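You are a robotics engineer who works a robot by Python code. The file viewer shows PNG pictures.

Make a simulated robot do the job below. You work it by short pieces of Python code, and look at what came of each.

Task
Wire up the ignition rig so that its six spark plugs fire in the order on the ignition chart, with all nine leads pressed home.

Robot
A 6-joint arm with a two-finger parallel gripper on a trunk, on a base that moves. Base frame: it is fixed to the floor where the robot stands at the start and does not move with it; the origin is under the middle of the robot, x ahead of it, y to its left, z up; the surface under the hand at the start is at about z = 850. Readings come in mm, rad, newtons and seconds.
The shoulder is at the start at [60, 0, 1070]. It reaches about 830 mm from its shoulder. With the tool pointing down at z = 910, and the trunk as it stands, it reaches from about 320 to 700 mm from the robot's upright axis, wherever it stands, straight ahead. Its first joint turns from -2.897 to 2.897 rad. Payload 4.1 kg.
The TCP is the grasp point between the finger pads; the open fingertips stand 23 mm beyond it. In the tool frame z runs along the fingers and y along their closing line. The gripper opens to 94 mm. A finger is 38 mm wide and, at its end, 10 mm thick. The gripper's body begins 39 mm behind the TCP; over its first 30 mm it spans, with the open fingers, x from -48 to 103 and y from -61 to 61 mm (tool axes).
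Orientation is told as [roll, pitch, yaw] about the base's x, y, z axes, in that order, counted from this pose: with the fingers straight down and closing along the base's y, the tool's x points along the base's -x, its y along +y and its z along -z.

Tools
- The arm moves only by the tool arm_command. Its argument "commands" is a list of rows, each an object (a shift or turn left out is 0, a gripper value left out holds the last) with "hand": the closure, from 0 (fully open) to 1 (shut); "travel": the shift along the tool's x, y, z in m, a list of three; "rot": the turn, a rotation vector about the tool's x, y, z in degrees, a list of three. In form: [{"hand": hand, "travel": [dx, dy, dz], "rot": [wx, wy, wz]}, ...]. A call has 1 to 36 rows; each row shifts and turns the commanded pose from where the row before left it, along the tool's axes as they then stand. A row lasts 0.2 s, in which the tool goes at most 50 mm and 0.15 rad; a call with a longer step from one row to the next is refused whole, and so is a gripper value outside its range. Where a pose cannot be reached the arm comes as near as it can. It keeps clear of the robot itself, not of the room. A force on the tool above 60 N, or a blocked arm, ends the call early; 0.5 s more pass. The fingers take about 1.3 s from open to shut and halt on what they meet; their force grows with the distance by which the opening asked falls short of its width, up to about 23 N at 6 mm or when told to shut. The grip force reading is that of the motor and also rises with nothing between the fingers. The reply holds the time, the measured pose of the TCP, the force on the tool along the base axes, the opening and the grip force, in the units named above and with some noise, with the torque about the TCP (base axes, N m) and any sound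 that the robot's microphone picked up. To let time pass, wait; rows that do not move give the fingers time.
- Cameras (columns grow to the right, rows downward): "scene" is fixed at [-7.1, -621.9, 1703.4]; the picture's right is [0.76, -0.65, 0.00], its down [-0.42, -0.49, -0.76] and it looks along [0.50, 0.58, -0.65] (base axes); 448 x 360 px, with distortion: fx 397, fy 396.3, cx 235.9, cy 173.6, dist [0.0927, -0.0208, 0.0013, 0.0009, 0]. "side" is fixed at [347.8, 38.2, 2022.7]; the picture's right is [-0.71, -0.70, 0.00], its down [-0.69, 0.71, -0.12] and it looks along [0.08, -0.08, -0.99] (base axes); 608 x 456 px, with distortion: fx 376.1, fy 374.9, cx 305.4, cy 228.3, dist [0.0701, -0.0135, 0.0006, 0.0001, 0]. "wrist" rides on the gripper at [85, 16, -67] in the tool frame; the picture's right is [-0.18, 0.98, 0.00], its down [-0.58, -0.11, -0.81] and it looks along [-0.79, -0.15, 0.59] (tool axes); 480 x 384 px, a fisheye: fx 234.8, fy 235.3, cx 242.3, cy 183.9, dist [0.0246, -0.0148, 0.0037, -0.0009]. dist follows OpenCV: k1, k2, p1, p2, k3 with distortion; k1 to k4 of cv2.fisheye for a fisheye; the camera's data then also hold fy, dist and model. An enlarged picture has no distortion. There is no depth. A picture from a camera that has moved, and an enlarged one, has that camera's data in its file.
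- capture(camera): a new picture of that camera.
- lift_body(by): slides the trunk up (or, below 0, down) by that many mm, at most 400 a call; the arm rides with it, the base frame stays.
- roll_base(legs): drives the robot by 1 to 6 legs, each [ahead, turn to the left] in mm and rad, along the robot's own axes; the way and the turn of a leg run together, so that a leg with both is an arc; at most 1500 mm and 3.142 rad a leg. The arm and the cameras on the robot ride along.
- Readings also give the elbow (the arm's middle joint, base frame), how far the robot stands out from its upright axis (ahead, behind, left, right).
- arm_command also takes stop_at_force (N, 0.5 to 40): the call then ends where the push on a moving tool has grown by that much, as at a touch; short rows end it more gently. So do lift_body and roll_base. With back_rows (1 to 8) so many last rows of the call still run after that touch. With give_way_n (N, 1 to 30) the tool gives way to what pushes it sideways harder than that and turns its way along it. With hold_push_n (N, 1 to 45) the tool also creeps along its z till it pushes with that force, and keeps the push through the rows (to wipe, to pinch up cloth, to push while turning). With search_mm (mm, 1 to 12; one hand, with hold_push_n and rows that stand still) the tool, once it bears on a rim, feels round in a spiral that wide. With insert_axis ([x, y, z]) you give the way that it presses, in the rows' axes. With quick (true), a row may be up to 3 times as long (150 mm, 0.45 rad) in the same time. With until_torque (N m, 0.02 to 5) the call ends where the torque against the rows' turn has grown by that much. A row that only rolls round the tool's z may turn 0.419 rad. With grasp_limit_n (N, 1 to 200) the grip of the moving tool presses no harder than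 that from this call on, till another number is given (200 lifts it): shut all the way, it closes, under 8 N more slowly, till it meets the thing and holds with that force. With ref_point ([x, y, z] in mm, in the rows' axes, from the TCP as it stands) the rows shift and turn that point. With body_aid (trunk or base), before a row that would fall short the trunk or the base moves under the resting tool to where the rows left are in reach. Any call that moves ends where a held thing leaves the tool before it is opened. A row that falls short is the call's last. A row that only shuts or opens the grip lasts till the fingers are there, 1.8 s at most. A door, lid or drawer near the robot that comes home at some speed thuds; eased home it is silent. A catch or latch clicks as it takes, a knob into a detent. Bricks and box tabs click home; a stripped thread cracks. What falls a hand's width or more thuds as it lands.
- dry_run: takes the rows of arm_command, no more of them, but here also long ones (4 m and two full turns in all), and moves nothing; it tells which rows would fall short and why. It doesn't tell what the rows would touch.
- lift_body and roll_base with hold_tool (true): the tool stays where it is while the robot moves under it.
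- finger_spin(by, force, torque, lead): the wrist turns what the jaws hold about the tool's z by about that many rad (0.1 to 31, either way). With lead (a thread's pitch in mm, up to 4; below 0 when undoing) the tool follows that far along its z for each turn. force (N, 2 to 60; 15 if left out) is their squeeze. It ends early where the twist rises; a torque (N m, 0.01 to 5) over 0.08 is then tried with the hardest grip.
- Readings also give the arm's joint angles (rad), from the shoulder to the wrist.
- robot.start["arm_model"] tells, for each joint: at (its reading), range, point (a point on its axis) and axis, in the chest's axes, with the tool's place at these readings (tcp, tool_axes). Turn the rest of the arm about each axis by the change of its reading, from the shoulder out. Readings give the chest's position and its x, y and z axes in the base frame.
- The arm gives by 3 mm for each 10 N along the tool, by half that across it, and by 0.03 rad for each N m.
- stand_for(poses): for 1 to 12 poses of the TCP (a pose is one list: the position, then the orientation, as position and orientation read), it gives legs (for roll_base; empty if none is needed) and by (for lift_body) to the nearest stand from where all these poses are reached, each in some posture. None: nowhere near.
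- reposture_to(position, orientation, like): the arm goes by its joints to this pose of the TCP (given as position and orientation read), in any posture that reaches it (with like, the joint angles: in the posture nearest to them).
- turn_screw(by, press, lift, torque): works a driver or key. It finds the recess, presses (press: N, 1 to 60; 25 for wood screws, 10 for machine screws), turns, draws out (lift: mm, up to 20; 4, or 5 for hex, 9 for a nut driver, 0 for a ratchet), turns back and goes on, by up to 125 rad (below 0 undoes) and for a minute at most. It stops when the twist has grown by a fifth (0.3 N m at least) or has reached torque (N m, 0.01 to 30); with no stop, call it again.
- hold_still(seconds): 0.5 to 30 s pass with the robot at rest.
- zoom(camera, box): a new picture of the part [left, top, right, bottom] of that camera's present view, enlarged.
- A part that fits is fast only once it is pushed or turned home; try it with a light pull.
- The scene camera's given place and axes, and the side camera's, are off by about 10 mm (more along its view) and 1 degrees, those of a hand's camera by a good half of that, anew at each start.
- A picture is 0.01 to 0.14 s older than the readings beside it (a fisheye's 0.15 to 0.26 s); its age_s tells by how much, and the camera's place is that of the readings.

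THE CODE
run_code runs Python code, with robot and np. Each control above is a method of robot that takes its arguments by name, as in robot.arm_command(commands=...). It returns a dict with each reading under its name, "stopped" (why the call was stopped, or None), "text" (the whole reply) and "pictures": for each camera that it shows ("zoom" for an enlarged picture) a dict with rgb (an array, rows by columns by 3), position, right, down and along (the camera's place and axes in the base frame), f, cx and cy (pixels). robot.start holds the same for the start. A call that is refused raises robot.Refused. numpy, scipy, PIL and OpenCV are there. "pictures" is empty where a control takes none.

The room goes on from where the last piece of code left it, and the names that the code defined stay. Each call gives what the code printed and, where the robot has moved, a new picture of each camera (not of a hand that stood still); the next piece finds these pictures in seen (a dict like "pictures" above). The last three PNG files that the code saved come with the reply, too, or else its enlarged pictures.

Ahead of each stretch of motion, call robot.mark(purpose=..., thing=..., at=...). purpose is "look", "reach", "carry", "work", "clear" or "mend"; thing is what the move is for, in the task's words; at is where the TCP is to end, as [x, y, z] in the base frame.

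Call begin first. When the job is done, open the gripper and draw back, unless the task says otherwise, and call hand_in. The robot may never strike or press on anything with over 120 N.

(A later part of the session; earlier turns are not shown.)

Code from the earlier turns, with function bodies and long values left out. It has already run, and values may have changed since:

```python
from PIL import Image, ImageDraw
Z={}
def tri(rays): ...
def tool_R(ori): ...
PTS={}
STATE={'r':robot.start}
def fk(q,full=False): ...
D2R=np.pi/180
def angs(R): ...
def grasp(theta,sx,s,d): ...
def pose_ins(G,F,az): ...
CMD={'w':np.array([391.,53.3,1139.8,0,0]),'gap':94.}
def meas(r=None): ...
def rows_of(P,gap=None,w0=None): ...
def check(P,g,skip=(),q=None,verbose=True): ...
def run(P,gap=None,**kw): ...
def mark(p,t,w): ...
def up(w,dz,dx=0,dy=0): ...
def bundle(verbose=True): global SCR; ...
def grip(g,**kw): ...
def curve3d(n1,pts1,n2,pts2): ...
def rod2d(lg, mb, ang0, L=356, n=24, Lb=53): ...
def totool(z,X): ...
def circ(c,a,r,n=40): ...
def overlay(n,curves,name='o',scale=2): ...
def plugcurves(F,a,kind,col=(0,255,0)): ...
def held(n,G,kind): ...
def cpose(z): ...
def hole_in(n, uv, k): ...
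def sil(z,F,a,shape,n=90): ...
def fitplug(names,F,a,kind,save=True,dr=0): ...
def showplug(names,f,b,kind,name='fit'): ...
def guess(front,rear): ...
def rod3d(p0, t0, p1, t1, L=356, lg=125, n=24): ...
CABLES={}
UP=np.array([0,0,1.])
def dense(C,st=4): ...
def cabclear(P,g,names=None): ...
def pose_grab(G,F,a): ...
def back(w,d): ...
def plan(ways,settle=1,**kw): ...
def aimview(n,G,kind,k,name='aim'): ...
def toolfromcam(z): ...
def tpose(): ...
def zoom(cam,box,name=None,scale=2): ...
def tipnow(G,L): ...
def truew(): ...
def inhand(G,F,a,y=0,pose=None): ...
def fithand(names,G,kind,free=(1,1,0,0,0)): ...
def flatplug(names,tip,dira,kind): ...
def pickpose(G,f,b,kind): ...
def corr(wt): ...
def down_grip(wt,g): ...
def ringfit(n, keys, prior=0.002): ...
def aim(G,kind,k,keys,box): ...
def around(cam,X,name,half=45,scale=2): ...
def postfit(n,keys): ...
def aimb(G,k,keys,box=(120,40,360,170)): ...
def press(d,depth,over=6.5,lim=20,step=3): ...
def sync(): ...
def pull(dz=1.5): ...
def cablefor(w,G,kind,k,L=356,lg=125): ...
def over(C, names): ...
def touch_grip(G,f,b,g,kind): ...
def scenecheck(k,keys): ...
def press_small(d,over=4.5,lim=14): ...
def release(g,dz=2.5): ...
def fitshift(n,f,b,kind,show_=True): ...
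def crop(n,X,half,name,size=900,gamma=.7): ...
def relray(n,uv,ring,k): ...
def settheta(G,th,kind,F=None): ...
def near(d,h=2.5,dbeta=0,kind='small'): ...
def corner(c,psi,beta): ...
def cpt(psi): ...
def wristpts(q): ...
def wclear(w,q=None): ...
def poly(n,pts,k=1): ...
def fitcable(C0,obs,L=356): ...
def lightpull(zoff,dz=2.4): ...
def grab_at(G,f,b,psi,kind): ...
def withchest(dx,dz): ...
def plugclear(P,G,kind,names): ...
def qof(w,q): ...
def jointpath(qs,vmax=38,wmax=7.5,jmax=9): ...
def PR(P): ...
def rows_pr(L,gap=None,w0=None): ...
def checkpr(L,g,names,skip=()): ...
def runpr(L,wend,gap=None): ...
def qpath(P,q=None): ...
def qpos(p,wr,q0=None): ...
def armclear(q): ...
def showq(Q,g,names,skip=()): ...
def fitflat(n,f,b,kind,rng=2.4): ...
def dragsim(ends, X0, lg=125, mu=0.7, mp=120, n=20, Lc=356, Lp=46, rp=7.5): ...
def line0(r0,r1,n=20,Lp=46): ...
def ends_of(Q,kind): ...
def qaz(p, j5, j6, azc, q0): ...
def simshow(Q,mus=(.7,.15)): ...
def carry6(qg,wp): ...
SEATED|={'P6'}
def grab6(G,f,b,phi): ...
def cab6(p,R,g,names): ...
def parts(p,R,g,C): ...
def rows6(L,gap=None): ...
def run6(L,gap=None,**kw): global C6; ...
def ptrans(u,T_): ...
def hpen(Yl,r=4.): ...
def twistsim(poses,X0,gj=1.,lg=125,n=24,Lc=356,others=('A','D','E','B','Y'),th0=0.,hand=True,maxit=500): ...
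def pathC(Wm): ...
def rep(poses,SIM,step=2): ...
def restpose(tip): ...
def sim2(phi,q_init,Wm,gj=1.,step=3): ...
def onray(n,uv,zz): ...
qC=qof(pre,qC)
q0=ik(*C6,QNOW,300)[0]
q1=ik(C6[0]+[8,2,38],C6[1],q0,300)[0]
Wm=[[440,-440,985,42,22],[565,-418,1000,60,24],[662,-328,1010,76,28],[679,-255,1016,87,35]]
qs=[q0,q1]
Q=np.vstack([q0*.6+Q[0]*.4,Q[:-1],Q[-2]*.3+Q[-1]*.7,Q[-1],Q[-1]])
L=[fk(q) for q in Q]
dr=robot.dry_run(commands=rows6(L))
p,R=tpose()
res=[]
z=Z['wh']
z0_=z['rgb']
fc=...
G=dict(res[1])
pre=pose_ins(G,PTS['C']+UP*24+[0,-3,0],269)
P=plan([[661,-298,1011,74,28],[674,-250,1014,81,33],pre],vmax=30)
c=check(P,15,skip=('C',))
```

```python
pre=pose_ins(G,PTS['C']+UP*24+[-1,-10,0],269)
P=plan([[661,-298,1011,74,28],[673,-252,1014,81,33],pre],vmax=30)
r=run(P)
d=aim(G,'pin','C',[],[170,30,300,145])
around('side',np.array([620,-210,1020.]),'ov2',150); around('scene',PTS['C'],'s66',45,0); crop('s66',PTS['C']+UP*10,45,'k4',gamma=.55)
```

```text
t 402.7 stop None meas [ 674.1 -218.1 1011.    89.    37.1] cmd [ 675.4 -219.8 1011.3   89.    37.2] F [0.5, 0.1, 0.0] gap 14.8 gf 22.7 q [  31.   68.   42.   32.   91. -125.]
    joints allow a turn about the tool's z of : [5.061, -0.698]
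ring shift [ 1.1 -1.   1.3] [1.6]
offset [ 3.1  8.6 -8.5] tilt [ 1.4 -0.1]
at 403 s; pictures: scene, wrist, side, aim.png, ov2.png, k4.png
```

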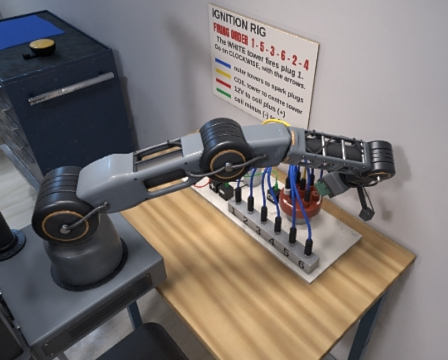

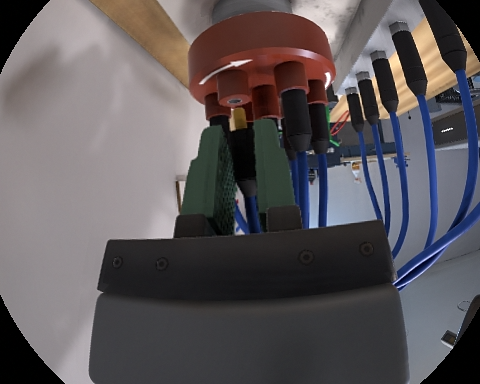

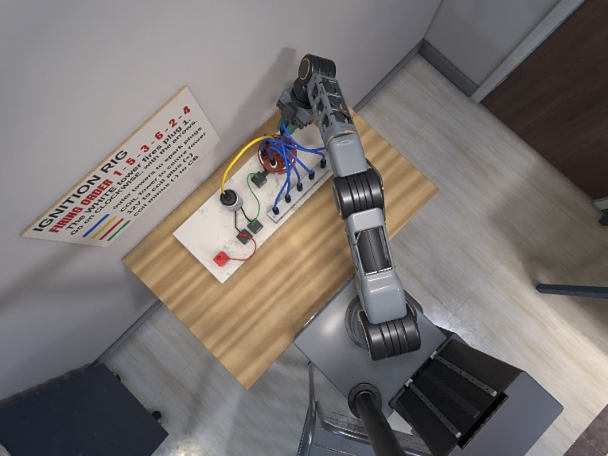

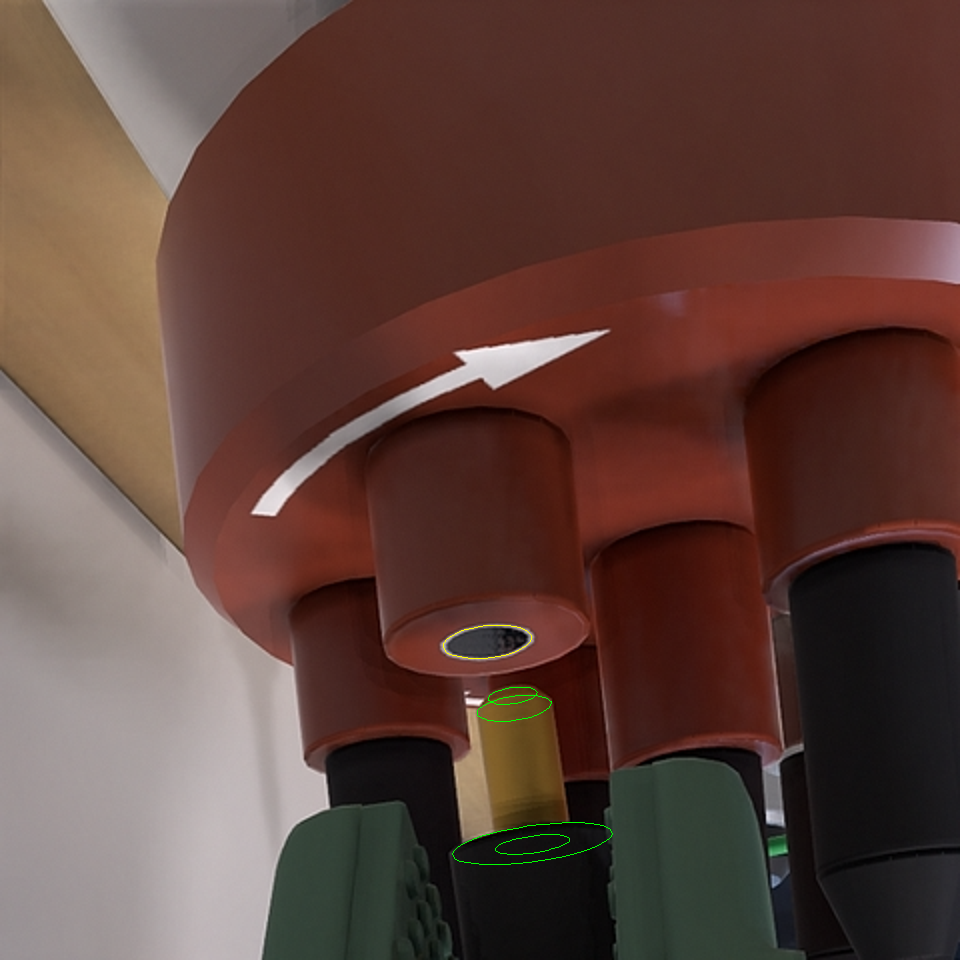

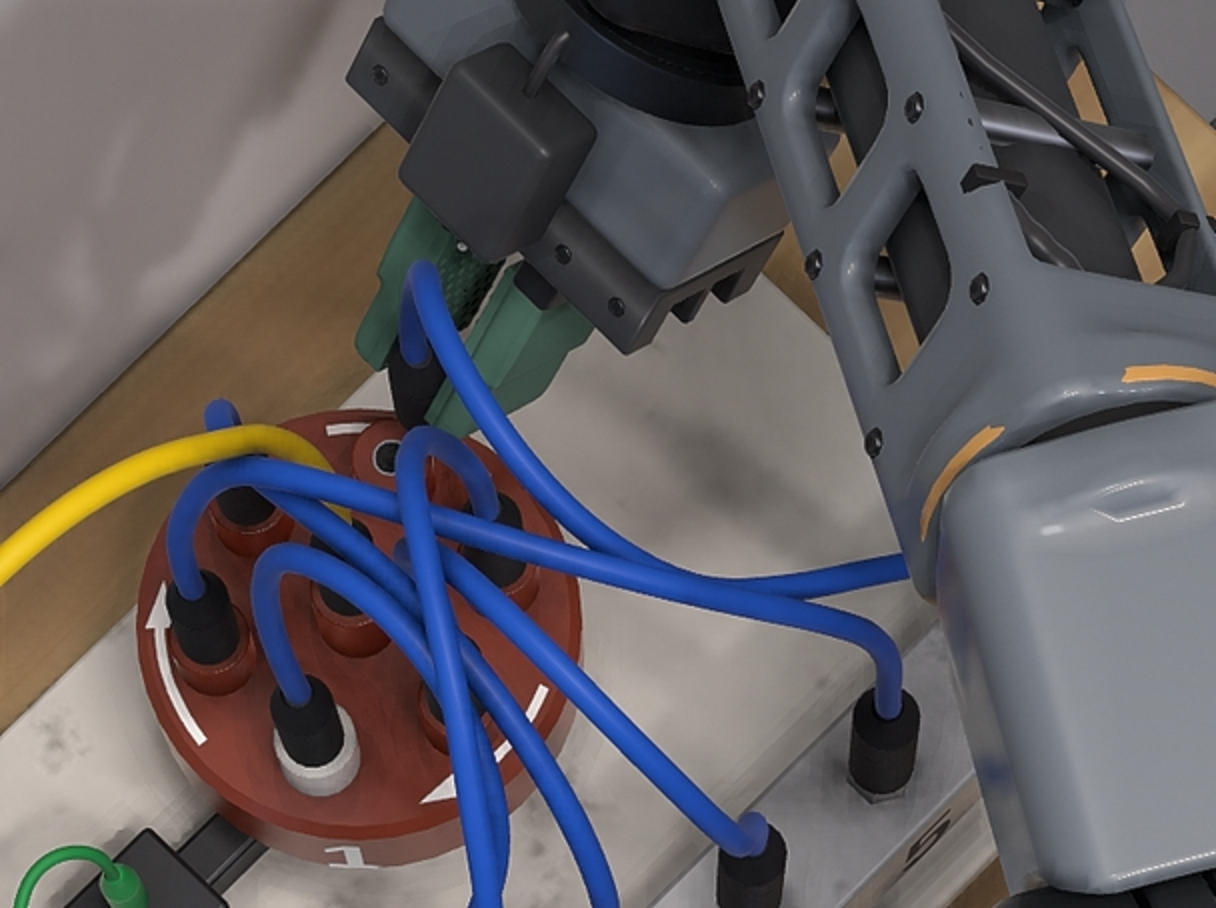

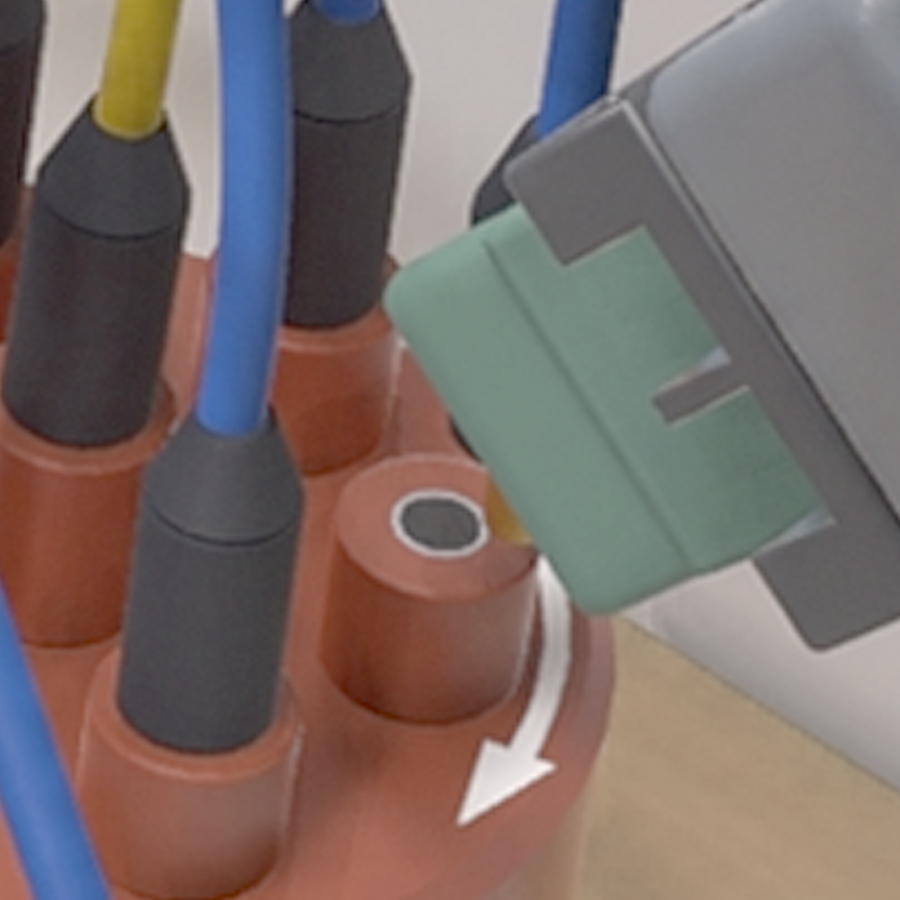

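```python
p,R=tpose(); F=p+R@G['F']; a=R@G['a']
overlay('k4',plugcurves(F,a,'pin')+[(circ(PTS['C'],UP,4.4),(255,255,0))],'o1')
tp,e=tri([relray('k4',(518,524),(440,523),'C'),relray('wa',(514,696),(487,642),'C')]); print('tip rel',PTS['C']-tp,e, 'model',PTS['C']-(F+14*a))
```

```text
tip rel [ 3.6 11.2 -9.5] [np.float64(0.15692150332942628), np.float64(0.15692150332963398)] model [ 2.1  9.7 -9.6]
at 403 s; pictures: o1.png
```

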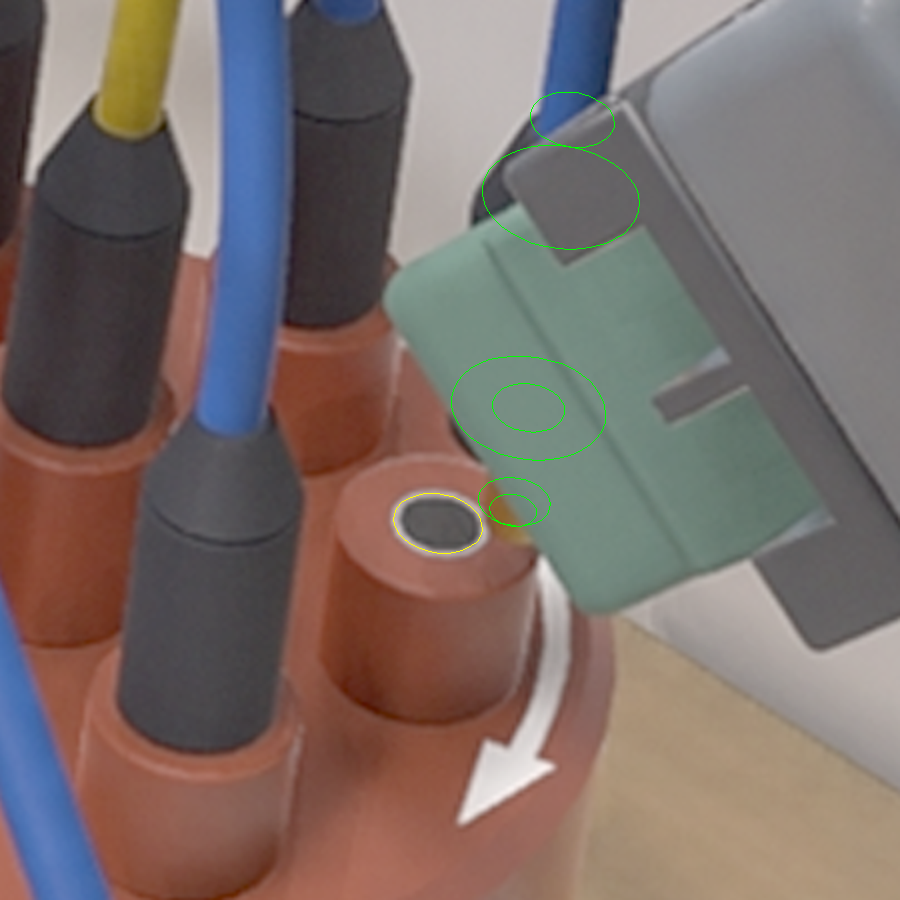

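```python
d=np.array([3.5,10.8,-9.3]); near(d,3.2,dbeta=1.3,kind='pin')
d=aim(G,'pin','C',[],[200,70,280,140])
around('scene',PTS['C'],'s66',45,0); crop('s66',PTS['C']+UP*5,25,'k4',gamma=.55)
```

```text
t 403.8 stop None meas [ 678.4 -208.1 1003.5   89.    38.1] cmd [ 678.9 -209.9 1004.6   89.    38.5] F [-0.6, 0.9, 0.3] gap 14.8 gf 23.2 q [  30.   68.   44.   33.   90. -126.]
    mean force : [0.65, 0.17, 0.22]
    joints allow a turn about the tool's z of : [5.061, -0.698]
ring shift [ 0.9 -1.7  0.1] [1.5]
offset [-0.  -1.6 -2.3] tilt [1.9 0.9]
at 404 s; pictures: scene, wrist, side, aim.png, k4.png
```

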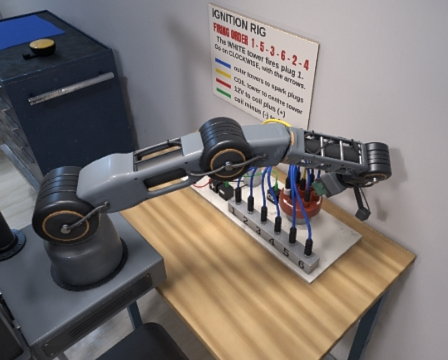

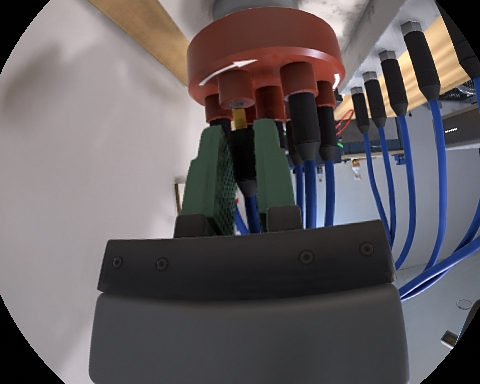

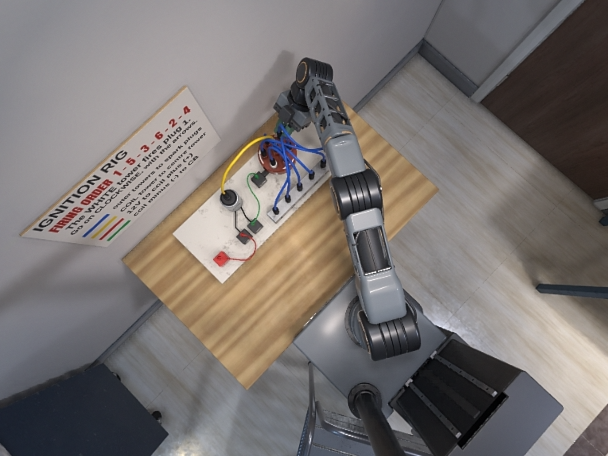

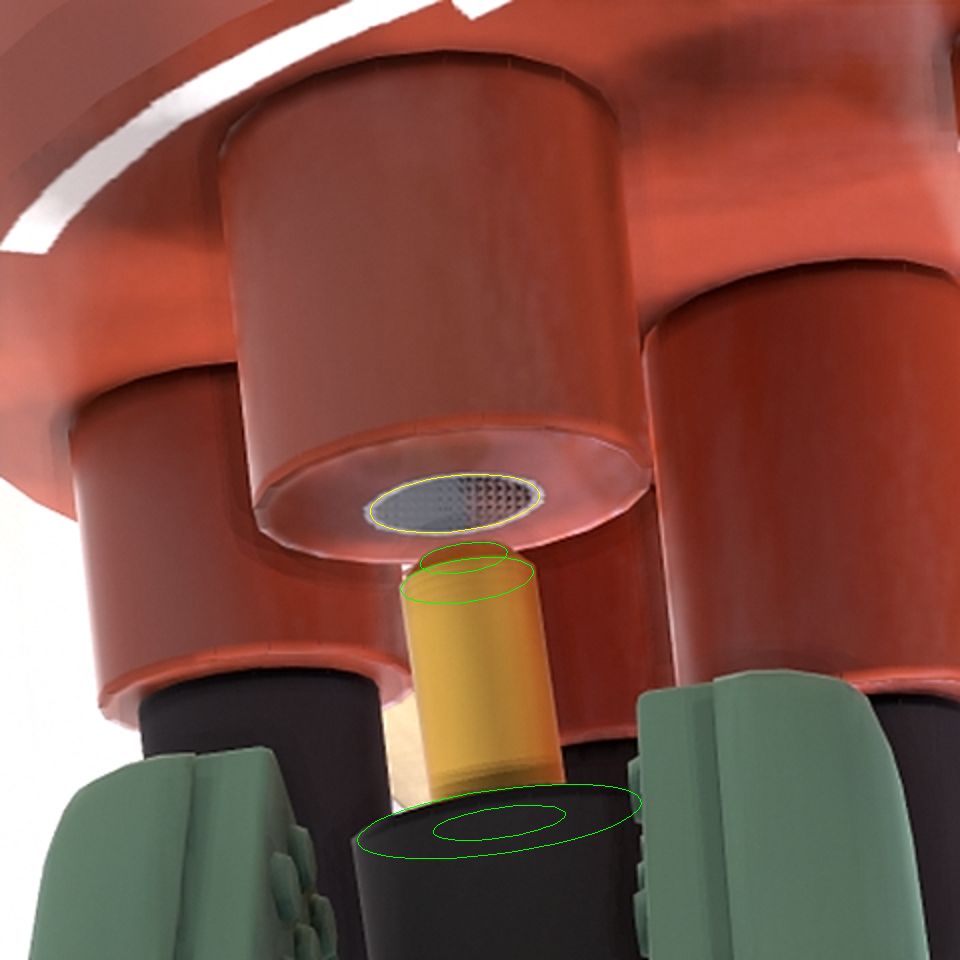

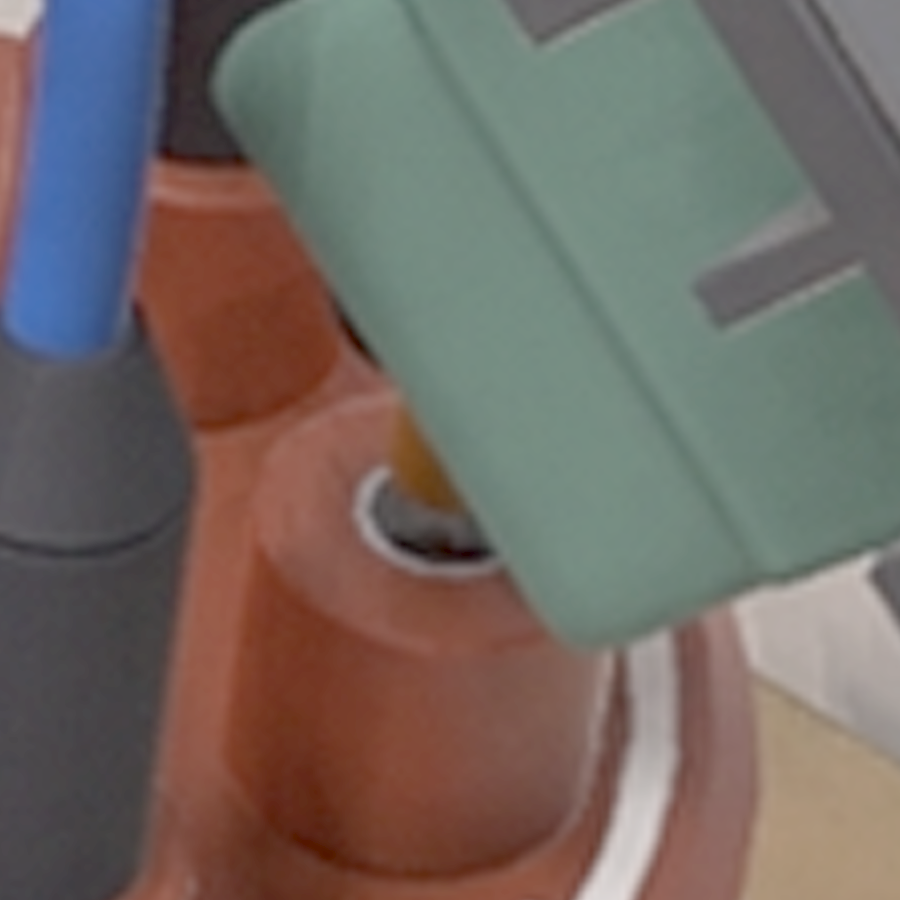

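```python
tp,e=tri([relray('k4',(450,479),(440,519),'C'),relray('wa',(465,557),(455,504),'C')]); d=PTS['C']-tp; print(d,e)
if np.hypot(d[0],d[1])<1.3:
    zoff=meas()[2]-CMD['w'][2]
    mark('work','press the last plug home in its tower',up(CMD['w'],d[2]-14,d[0],d[1]))
    r=press(d,14,step=2.5); print(r.get('heard'),zoff)
    zoom('wrist',[180,70,320,200],'wa',2); around('scene',PTS['C'],'s66',45,0); crop('s66',PTS['C']+UP*5,40,'k4',gamma=.55)
```

```text
[ 0.1  0.2 -3. ] [np.float64(0.20488050240270625), np.float64(0.20488050240269604)]
t 406.4 stop None meas [ 678.8 -207.8  986.5   89.    38.9] cmd [ 679.1 -209.7  981.1   89.    38.5] F [-1.8, 2.6, 12.8] gap 14.8 gf 23.6 q [  31.   70.   42.   33.   89. -127.]
    mean force : [-1.21, 1.56, 11.82]
    joints allow a turn about the tool's z of : [5.061, -0.698]
    heard : snap
went 16.6 of 17.0
snap -1.1441284590197256
at 406 s; pictures: scene, wrist, side, wa.png, k4.png
```

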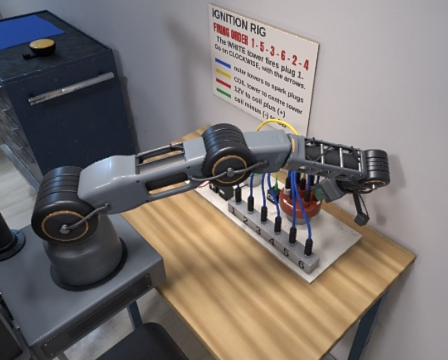

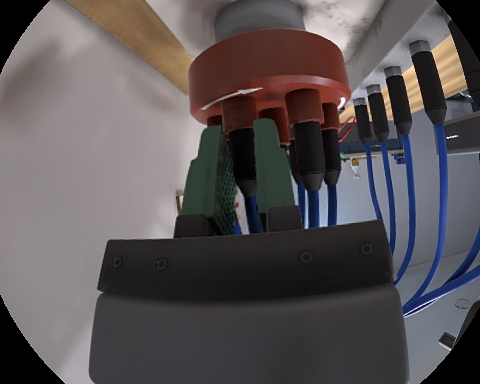

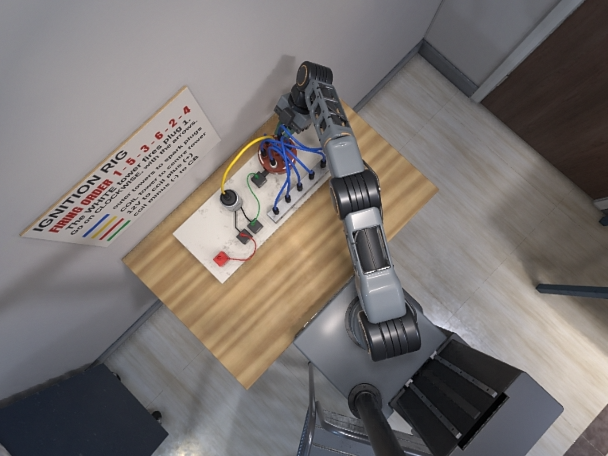

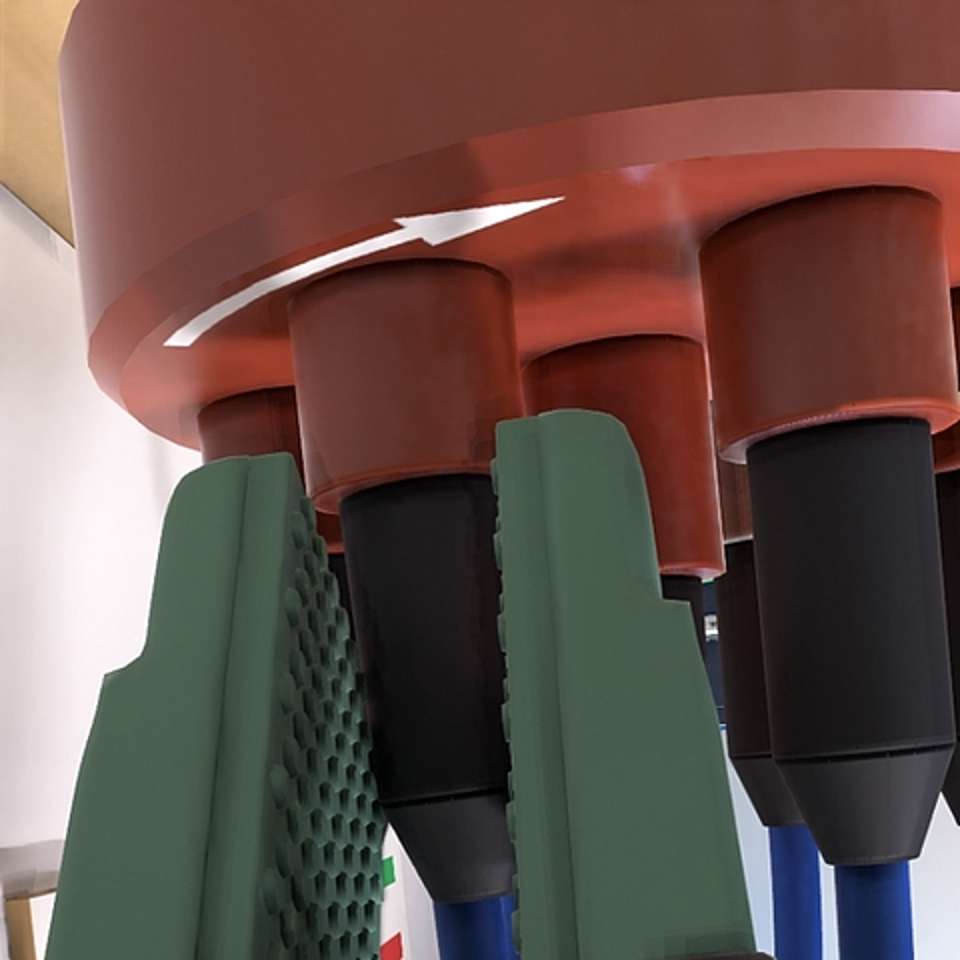

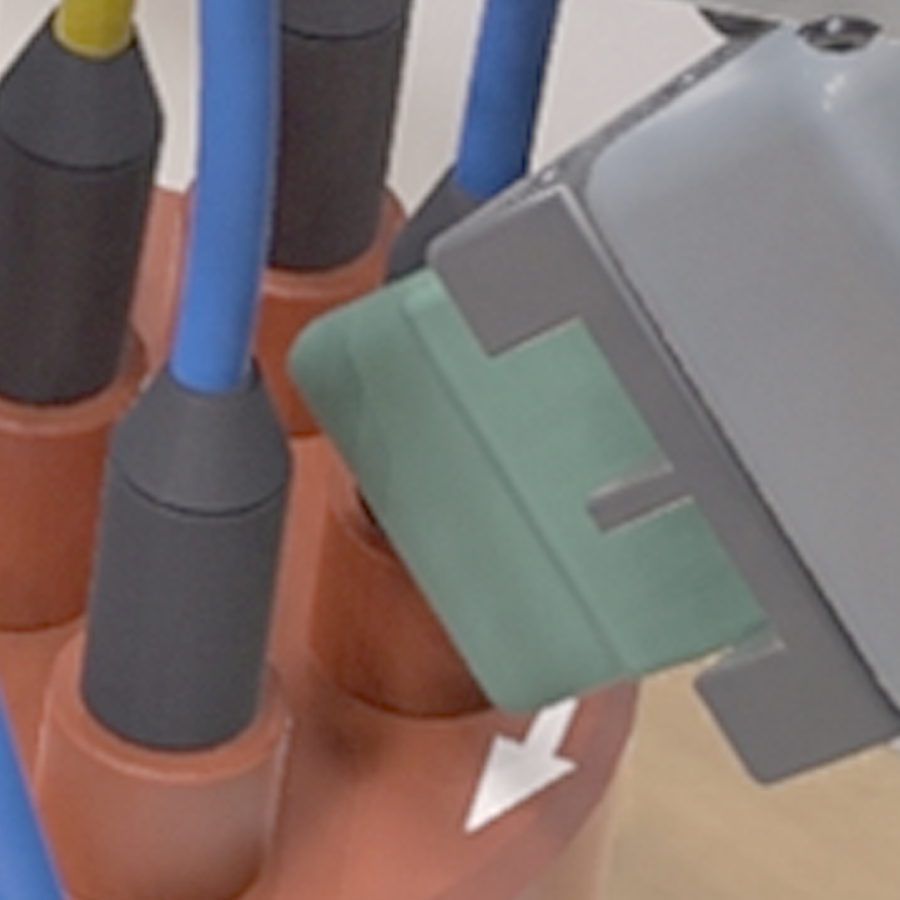

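```python
lightpull(zoff,.8)
park=np.array([440,-400,1070,40,15.])
mark('clear','last plug, and away from the rig',park)
release(21,-1.6); SEATED|={'C'}
w0=CMD['w'].copy(); pC,RC=PR([w0])[0]
S_=twistsim([(pC,RC)]*2,rod3d(PTS['P6']+UP*21,UP,PTS['C']+UP*38,UP),gj=.9,th0=300*D2R); CABLES['C']=S_[-1][0]
ways=[back(w0,22)+[0,0,0,-1,-2],[668,-275,1020,77,28],[590,-375,1050,55,20],park]
P=plan(ways,vmax=36); c=check(P,21,skip=('C',)); qpath(P); cabclear(P,21,['C','D','B','A']); print(robot.dry_run(commands=rows_of(P,None))['text'])
```

```text
t 407.3 stop None meas [ 679.  -207.5  986.6   89.    38.4] cmd [ 679.1 -209.7  988.4   89.    38.5] F [-2.4, 1.9, -0.1] gap 14.8 gf 22.7 q [  30.   70.   42.   33.   89. -126.]
    mean force : [-1.32, 1.85, 0.54]
    joints allow a turn about the tool's z of : [5.061, -0.698]
rose 0.5
t 407.7 stop None meas [ 679.  -207.5  986.6   88.9   38.4] cmd [ 679.1 -209.7  986.8   89.    38.5] F [-1.7, 1.1, 2.7] gap 14.8 gf 23.4 q [  30.   70.   42.   33.   89. -126.]
    joints allow a turn about the tool's z of : [5.061, -0.698]
t 408.7 stop None meas [ 678.6 -210.2  985.9   88.9   38.4] cmd [ 679.1 -209.7  986.8   89.    38.5] F [-0.3, -0.7, 0.6] gap 20.5 gf 0.1 q [  30.   70.   42.   33.   89. -126.]
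    mean force : [-0.86, 1.04, 1.21]
    joints allow a turn about the tool's z of : [5.061, -0.698]
rows 14 ikerr 0.000 limit margin [106.  48.  37. 132.  25.  47.] max dq 8 min|q6| 62 qend [  58.   34.   88.   17.   62. -106.] clear [(11.6, 'finger', 'D', 0), (18.5, 'finger', 'D', 1), (37.5, 'finger', 'D', 2)]
[ 679. -217.  996.   89.   38.] [  31.   70.   40.   32.   90. -125.] 0.0
[ 678. -234. 1009.   86.   35.] [  32.   69.   39.   30.   90. -123.] 0.0
[ 673. -259. 1016.   81.   30.] [  34.   66.   42.   27.   86. -120.] 0.0
[ 664. -287. 1023.   75.   27.] [  36.   64.   44.   25.   82. -116.] 0.0
[ 648. -316. 1032.   69.   24.] [  38.   62.   47.   24.   80. -113.] 0.0
[ 629. -344. 1039.   63.   23.] [  41.   59.   49.   22.   78. -110.] 0.0
[ 605. -367. 1046.   58.   21.] [  44.   56.   54.   21.   76. -108.] 0.0
[ 574. -380. 1053.   53.   19.] [  46.   51.   62.   20.   72. -106.] 0.0
[ 542. -389. 1059.   48.   18.] [  49.   46.   69.   19.   68. -105.] 0.0
[ 508. -395. 1064.   45.   17.] [  52.   41.   76.   18.   66. -104.] 0.0
[ 474. -399. 1067.   42.   16.] [  55.   37.   82.   17.   63. -105.] 0.0
[ 451. -400. 1069.   41.   15.] [  57.   35.   86.   17.   62. -106.] 0.0
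[ 440. -400. 1070.   40.   15.] [  58.   34.   88.   17.   62. -106.] 0.0
[ 440. -400. 1070.   40.   15.] [  58.   34.   88.   17.   62. -106.] 0.0
B [30, 48, 75, 105, 137, 166, 190, 204, 216, 229, 244, 254, 259, 259]
A [60, 61, 64, 71, 83, 98, 113, 122, 129, 141, 157, 169, 175, 175]
D [15, 21, 40, 64, 93, 121, 148, 170, 192, 215, 237, 251, 258, 258]
C [7, 15, 38, 61, 72, 80, 90, 89, 92, 104, 120, 134, 141, 141]
every row is in reach
at 409 s; pictures: scene, wrist, side, 845_zoom.png, 848_zoom.png
```

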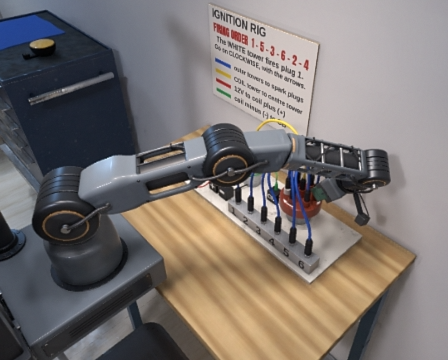

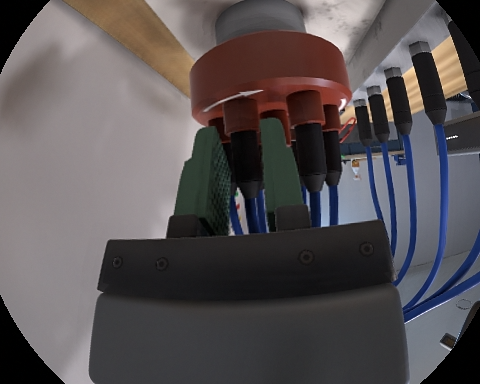

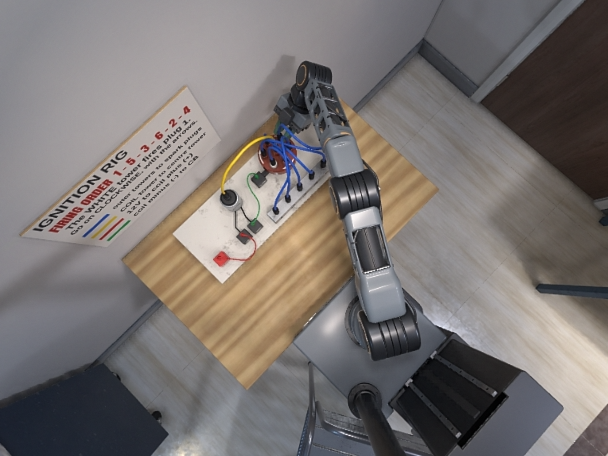

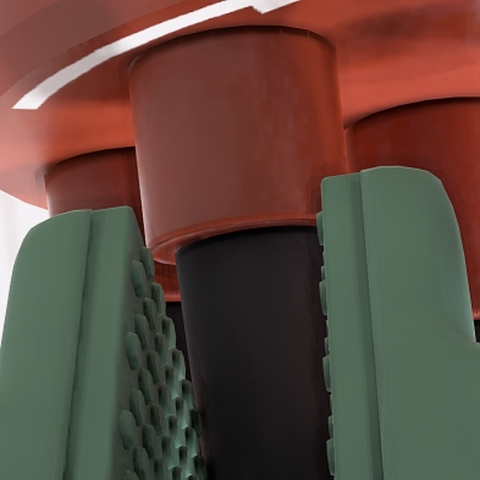

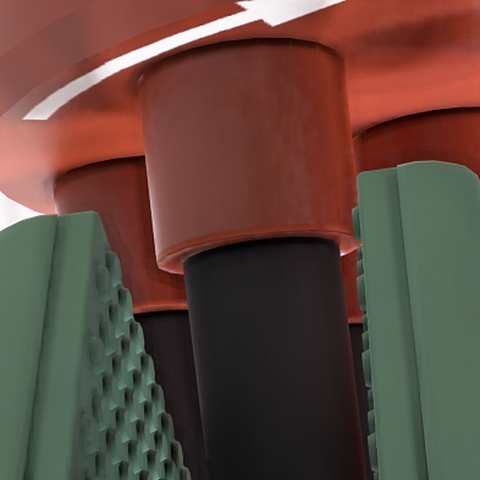

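```python
gaps=np.array([21,21,21,25,40,60,80]+[94]*(len(P)-7),float)
run(P,gap=gaps)
around('side',np.array([610,-150,960.]),'ov2',175); around('scene',np.array([610,-150,990.]),'ov1',200); around('wrist',np.array([600,-160,960.]),'ov3',170)
```

```text
t 411.8 stop None meas [ 437.9 -398.6 1070.    40.    15.3] cmd [ 440. -400. 1070.   40.   15.] F [-0.3, 0.6, 0.6] gap 93.9 gf 0.1 q [  58.   34.   89.   17.   61. -107.]
    joints allow a turn about the tool's z of : [4.887, -1.047]
at 412 s; pictures: scene, wrist, side, ov2.png, ov1.png, ov3.png
```

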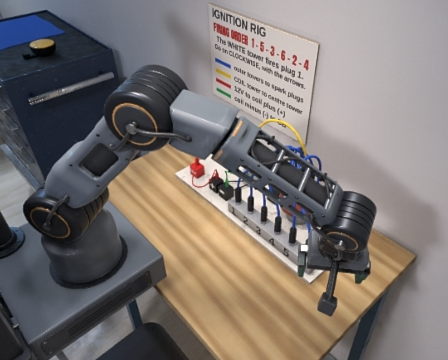

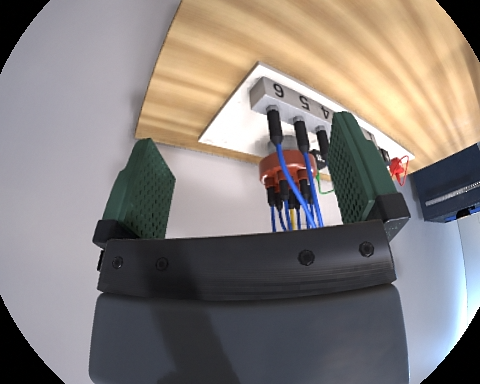

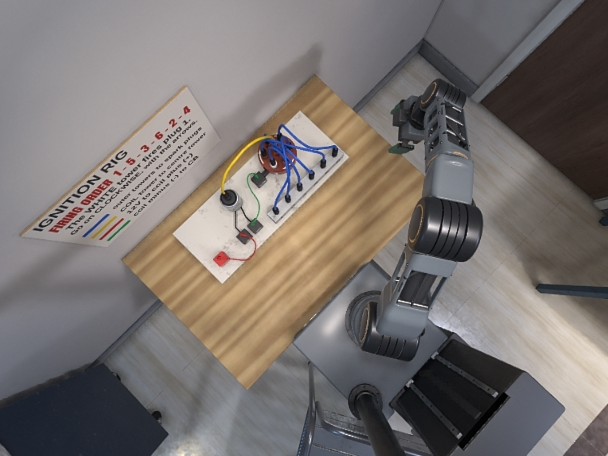

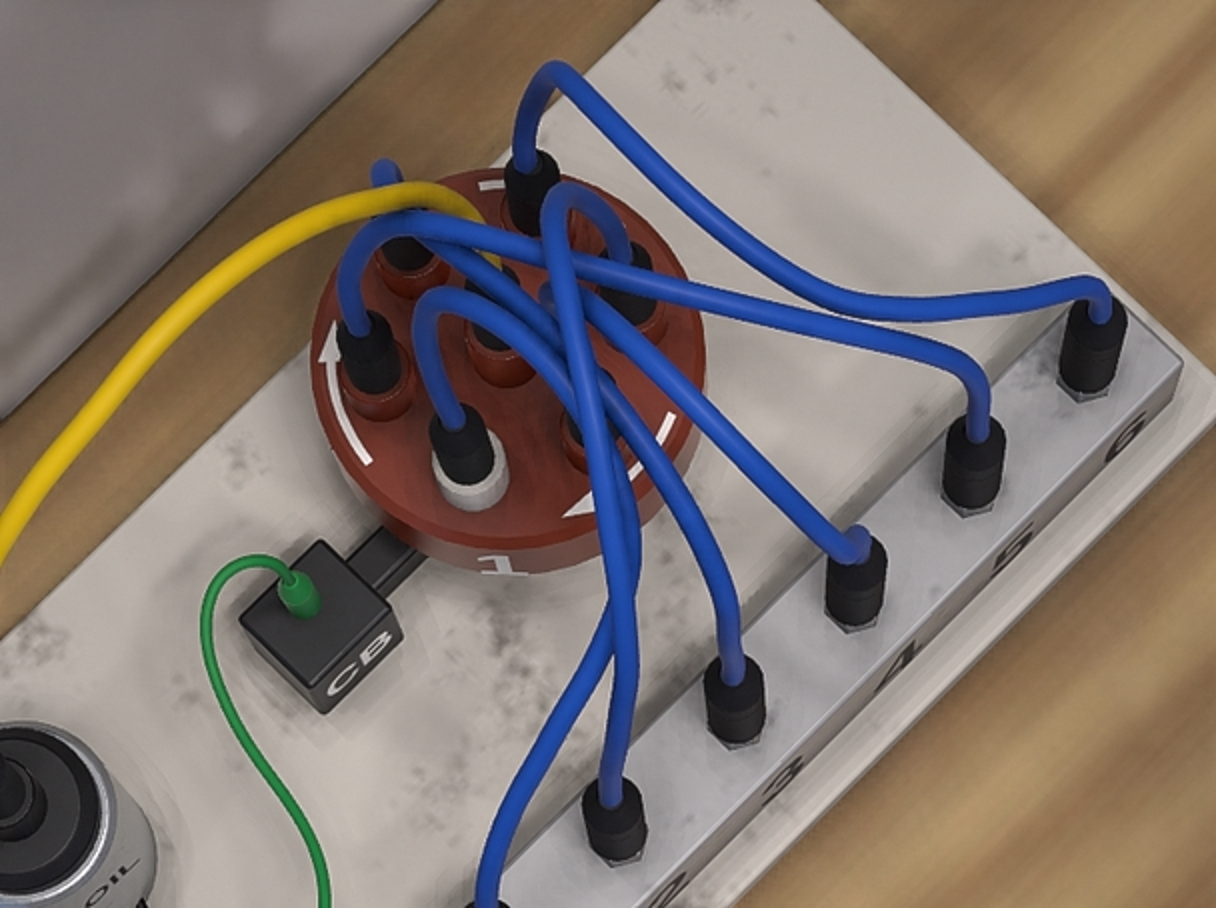

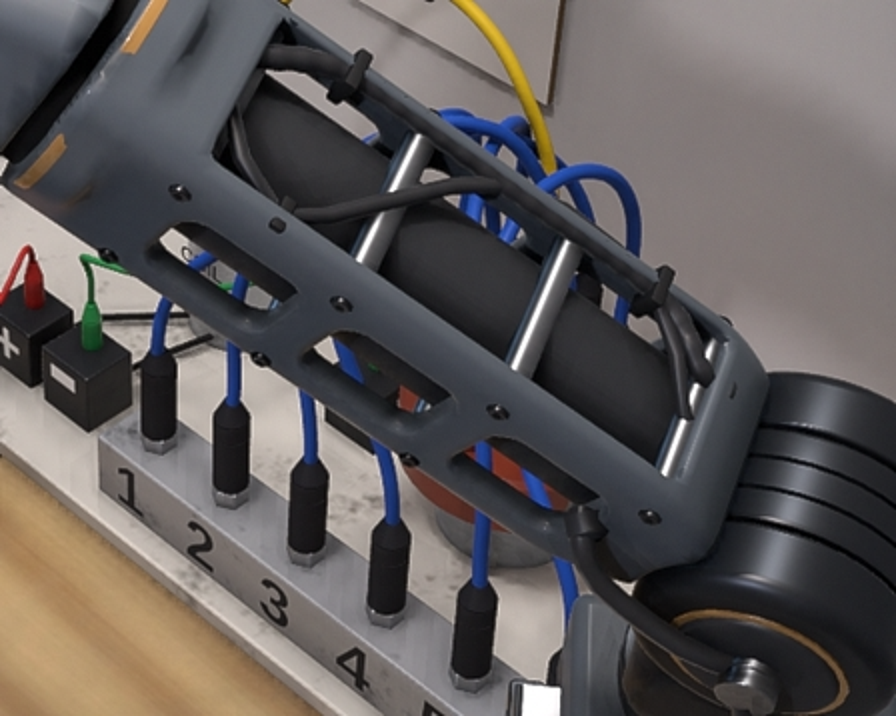

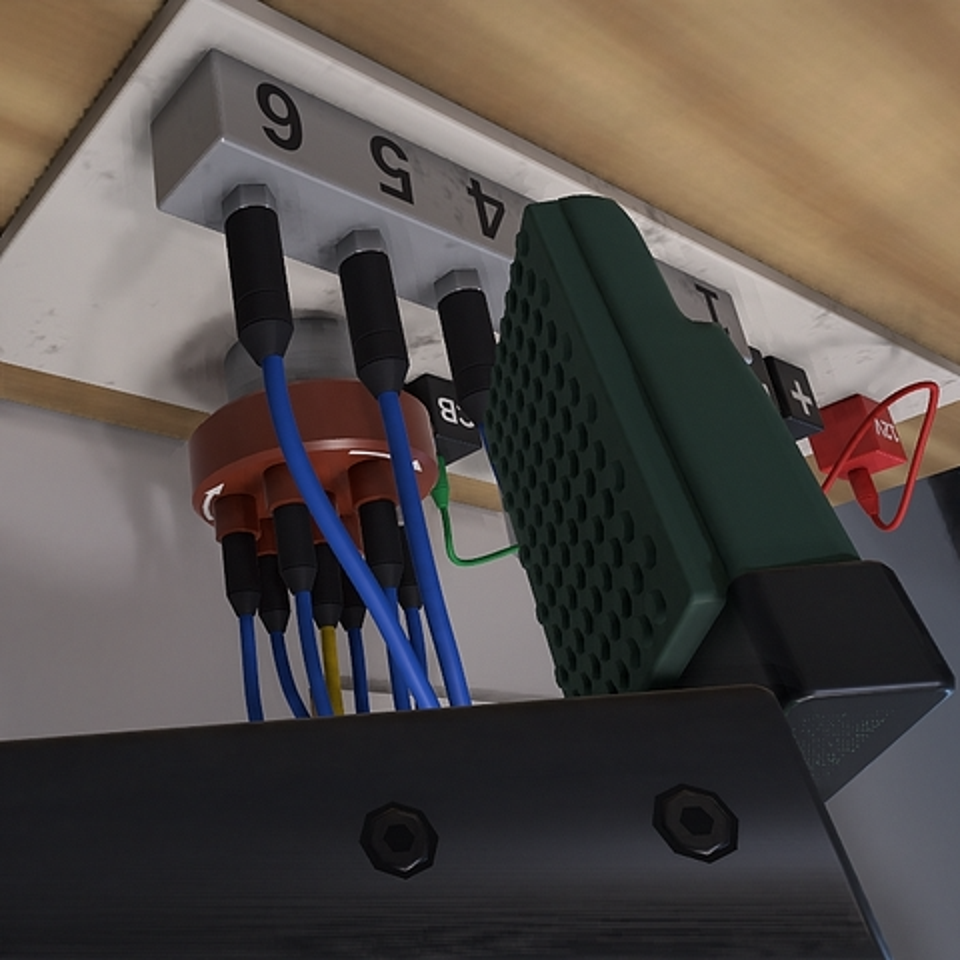

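```python
zoom('scene',[200,0,330,104],'c1')
z=zoom('wrist',[252,150,332,214],'c2',0); im=Image.fromarray((255*(z['rgb']/255.)**.55).astype(np.uint8)).rotate(180); im.resize((im.width*2,im.height*2),Image.BICUBIC).save('c2.png')
around('scene',np.array([565,115,910.]),'c3',100)
```

```text
at 412 s; pictures: c1.png, c2.png, c3.png
```

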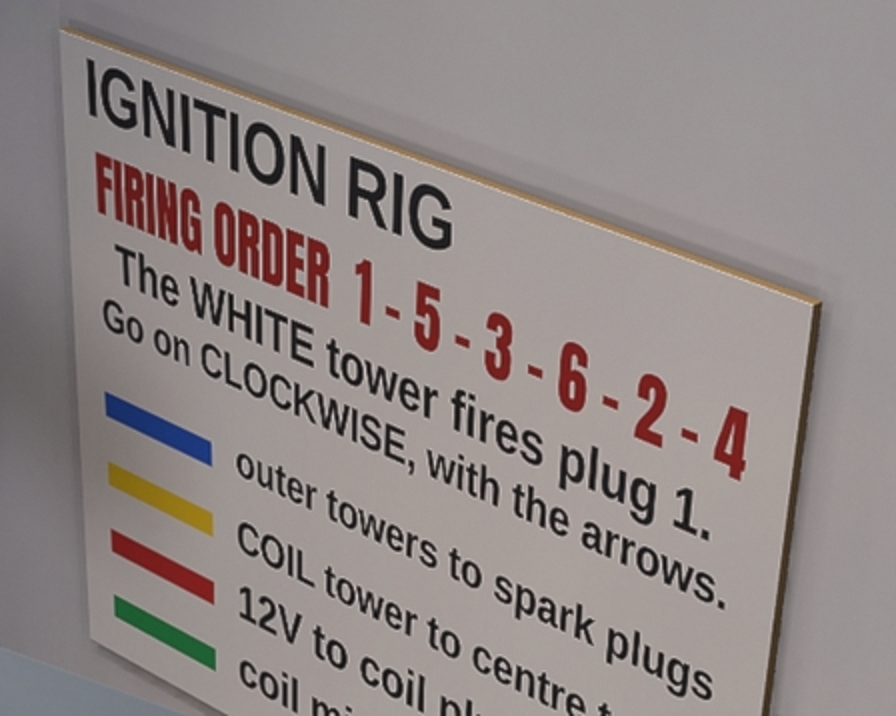

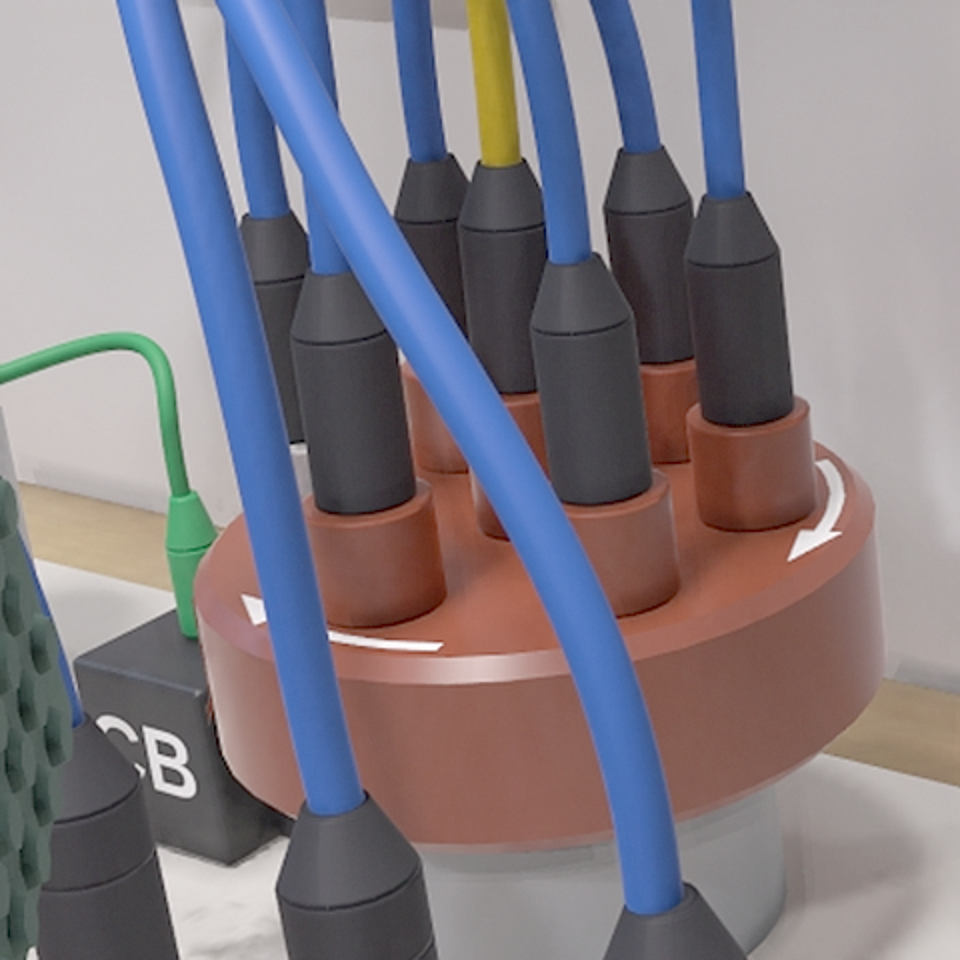

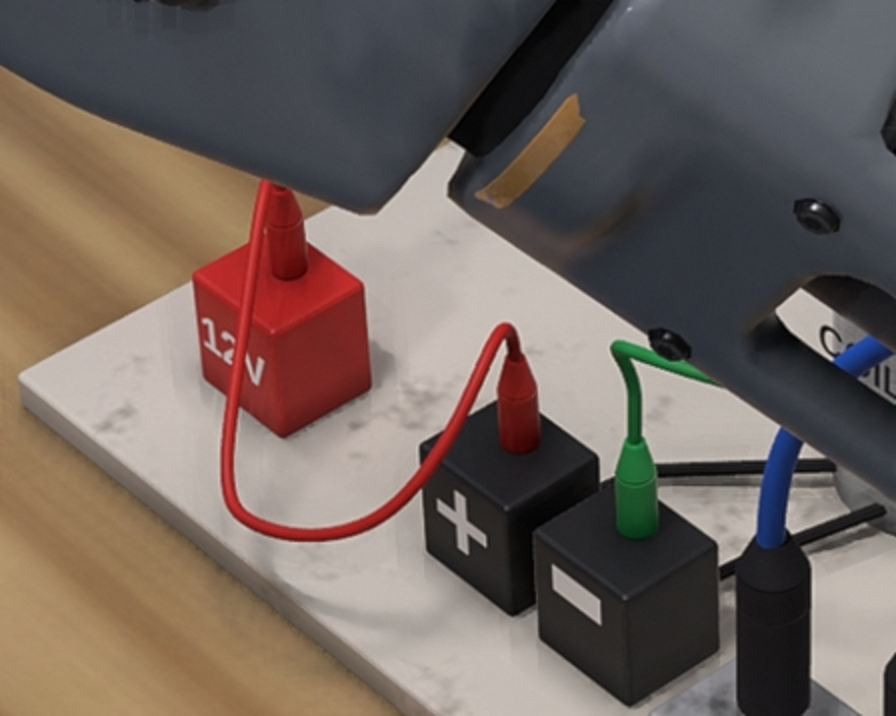

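```python
around('side',np.array([610,50,920.]),'c4',150)
z=zoom('wrist',[290,140,350,200],'c5',0); im=Image.fromarray((255*(z['rgb']/255.)**.55).astype(np.uint8)).rotate(180); im.resize((im.width*2,im.height*2),Image.BICUBIC).save('c5.png')
around('scene',np.array([541,-130,925.]),'c6',110)
```

```text
at 412 s; pictures: c4.png, c5.png, c6.png
```

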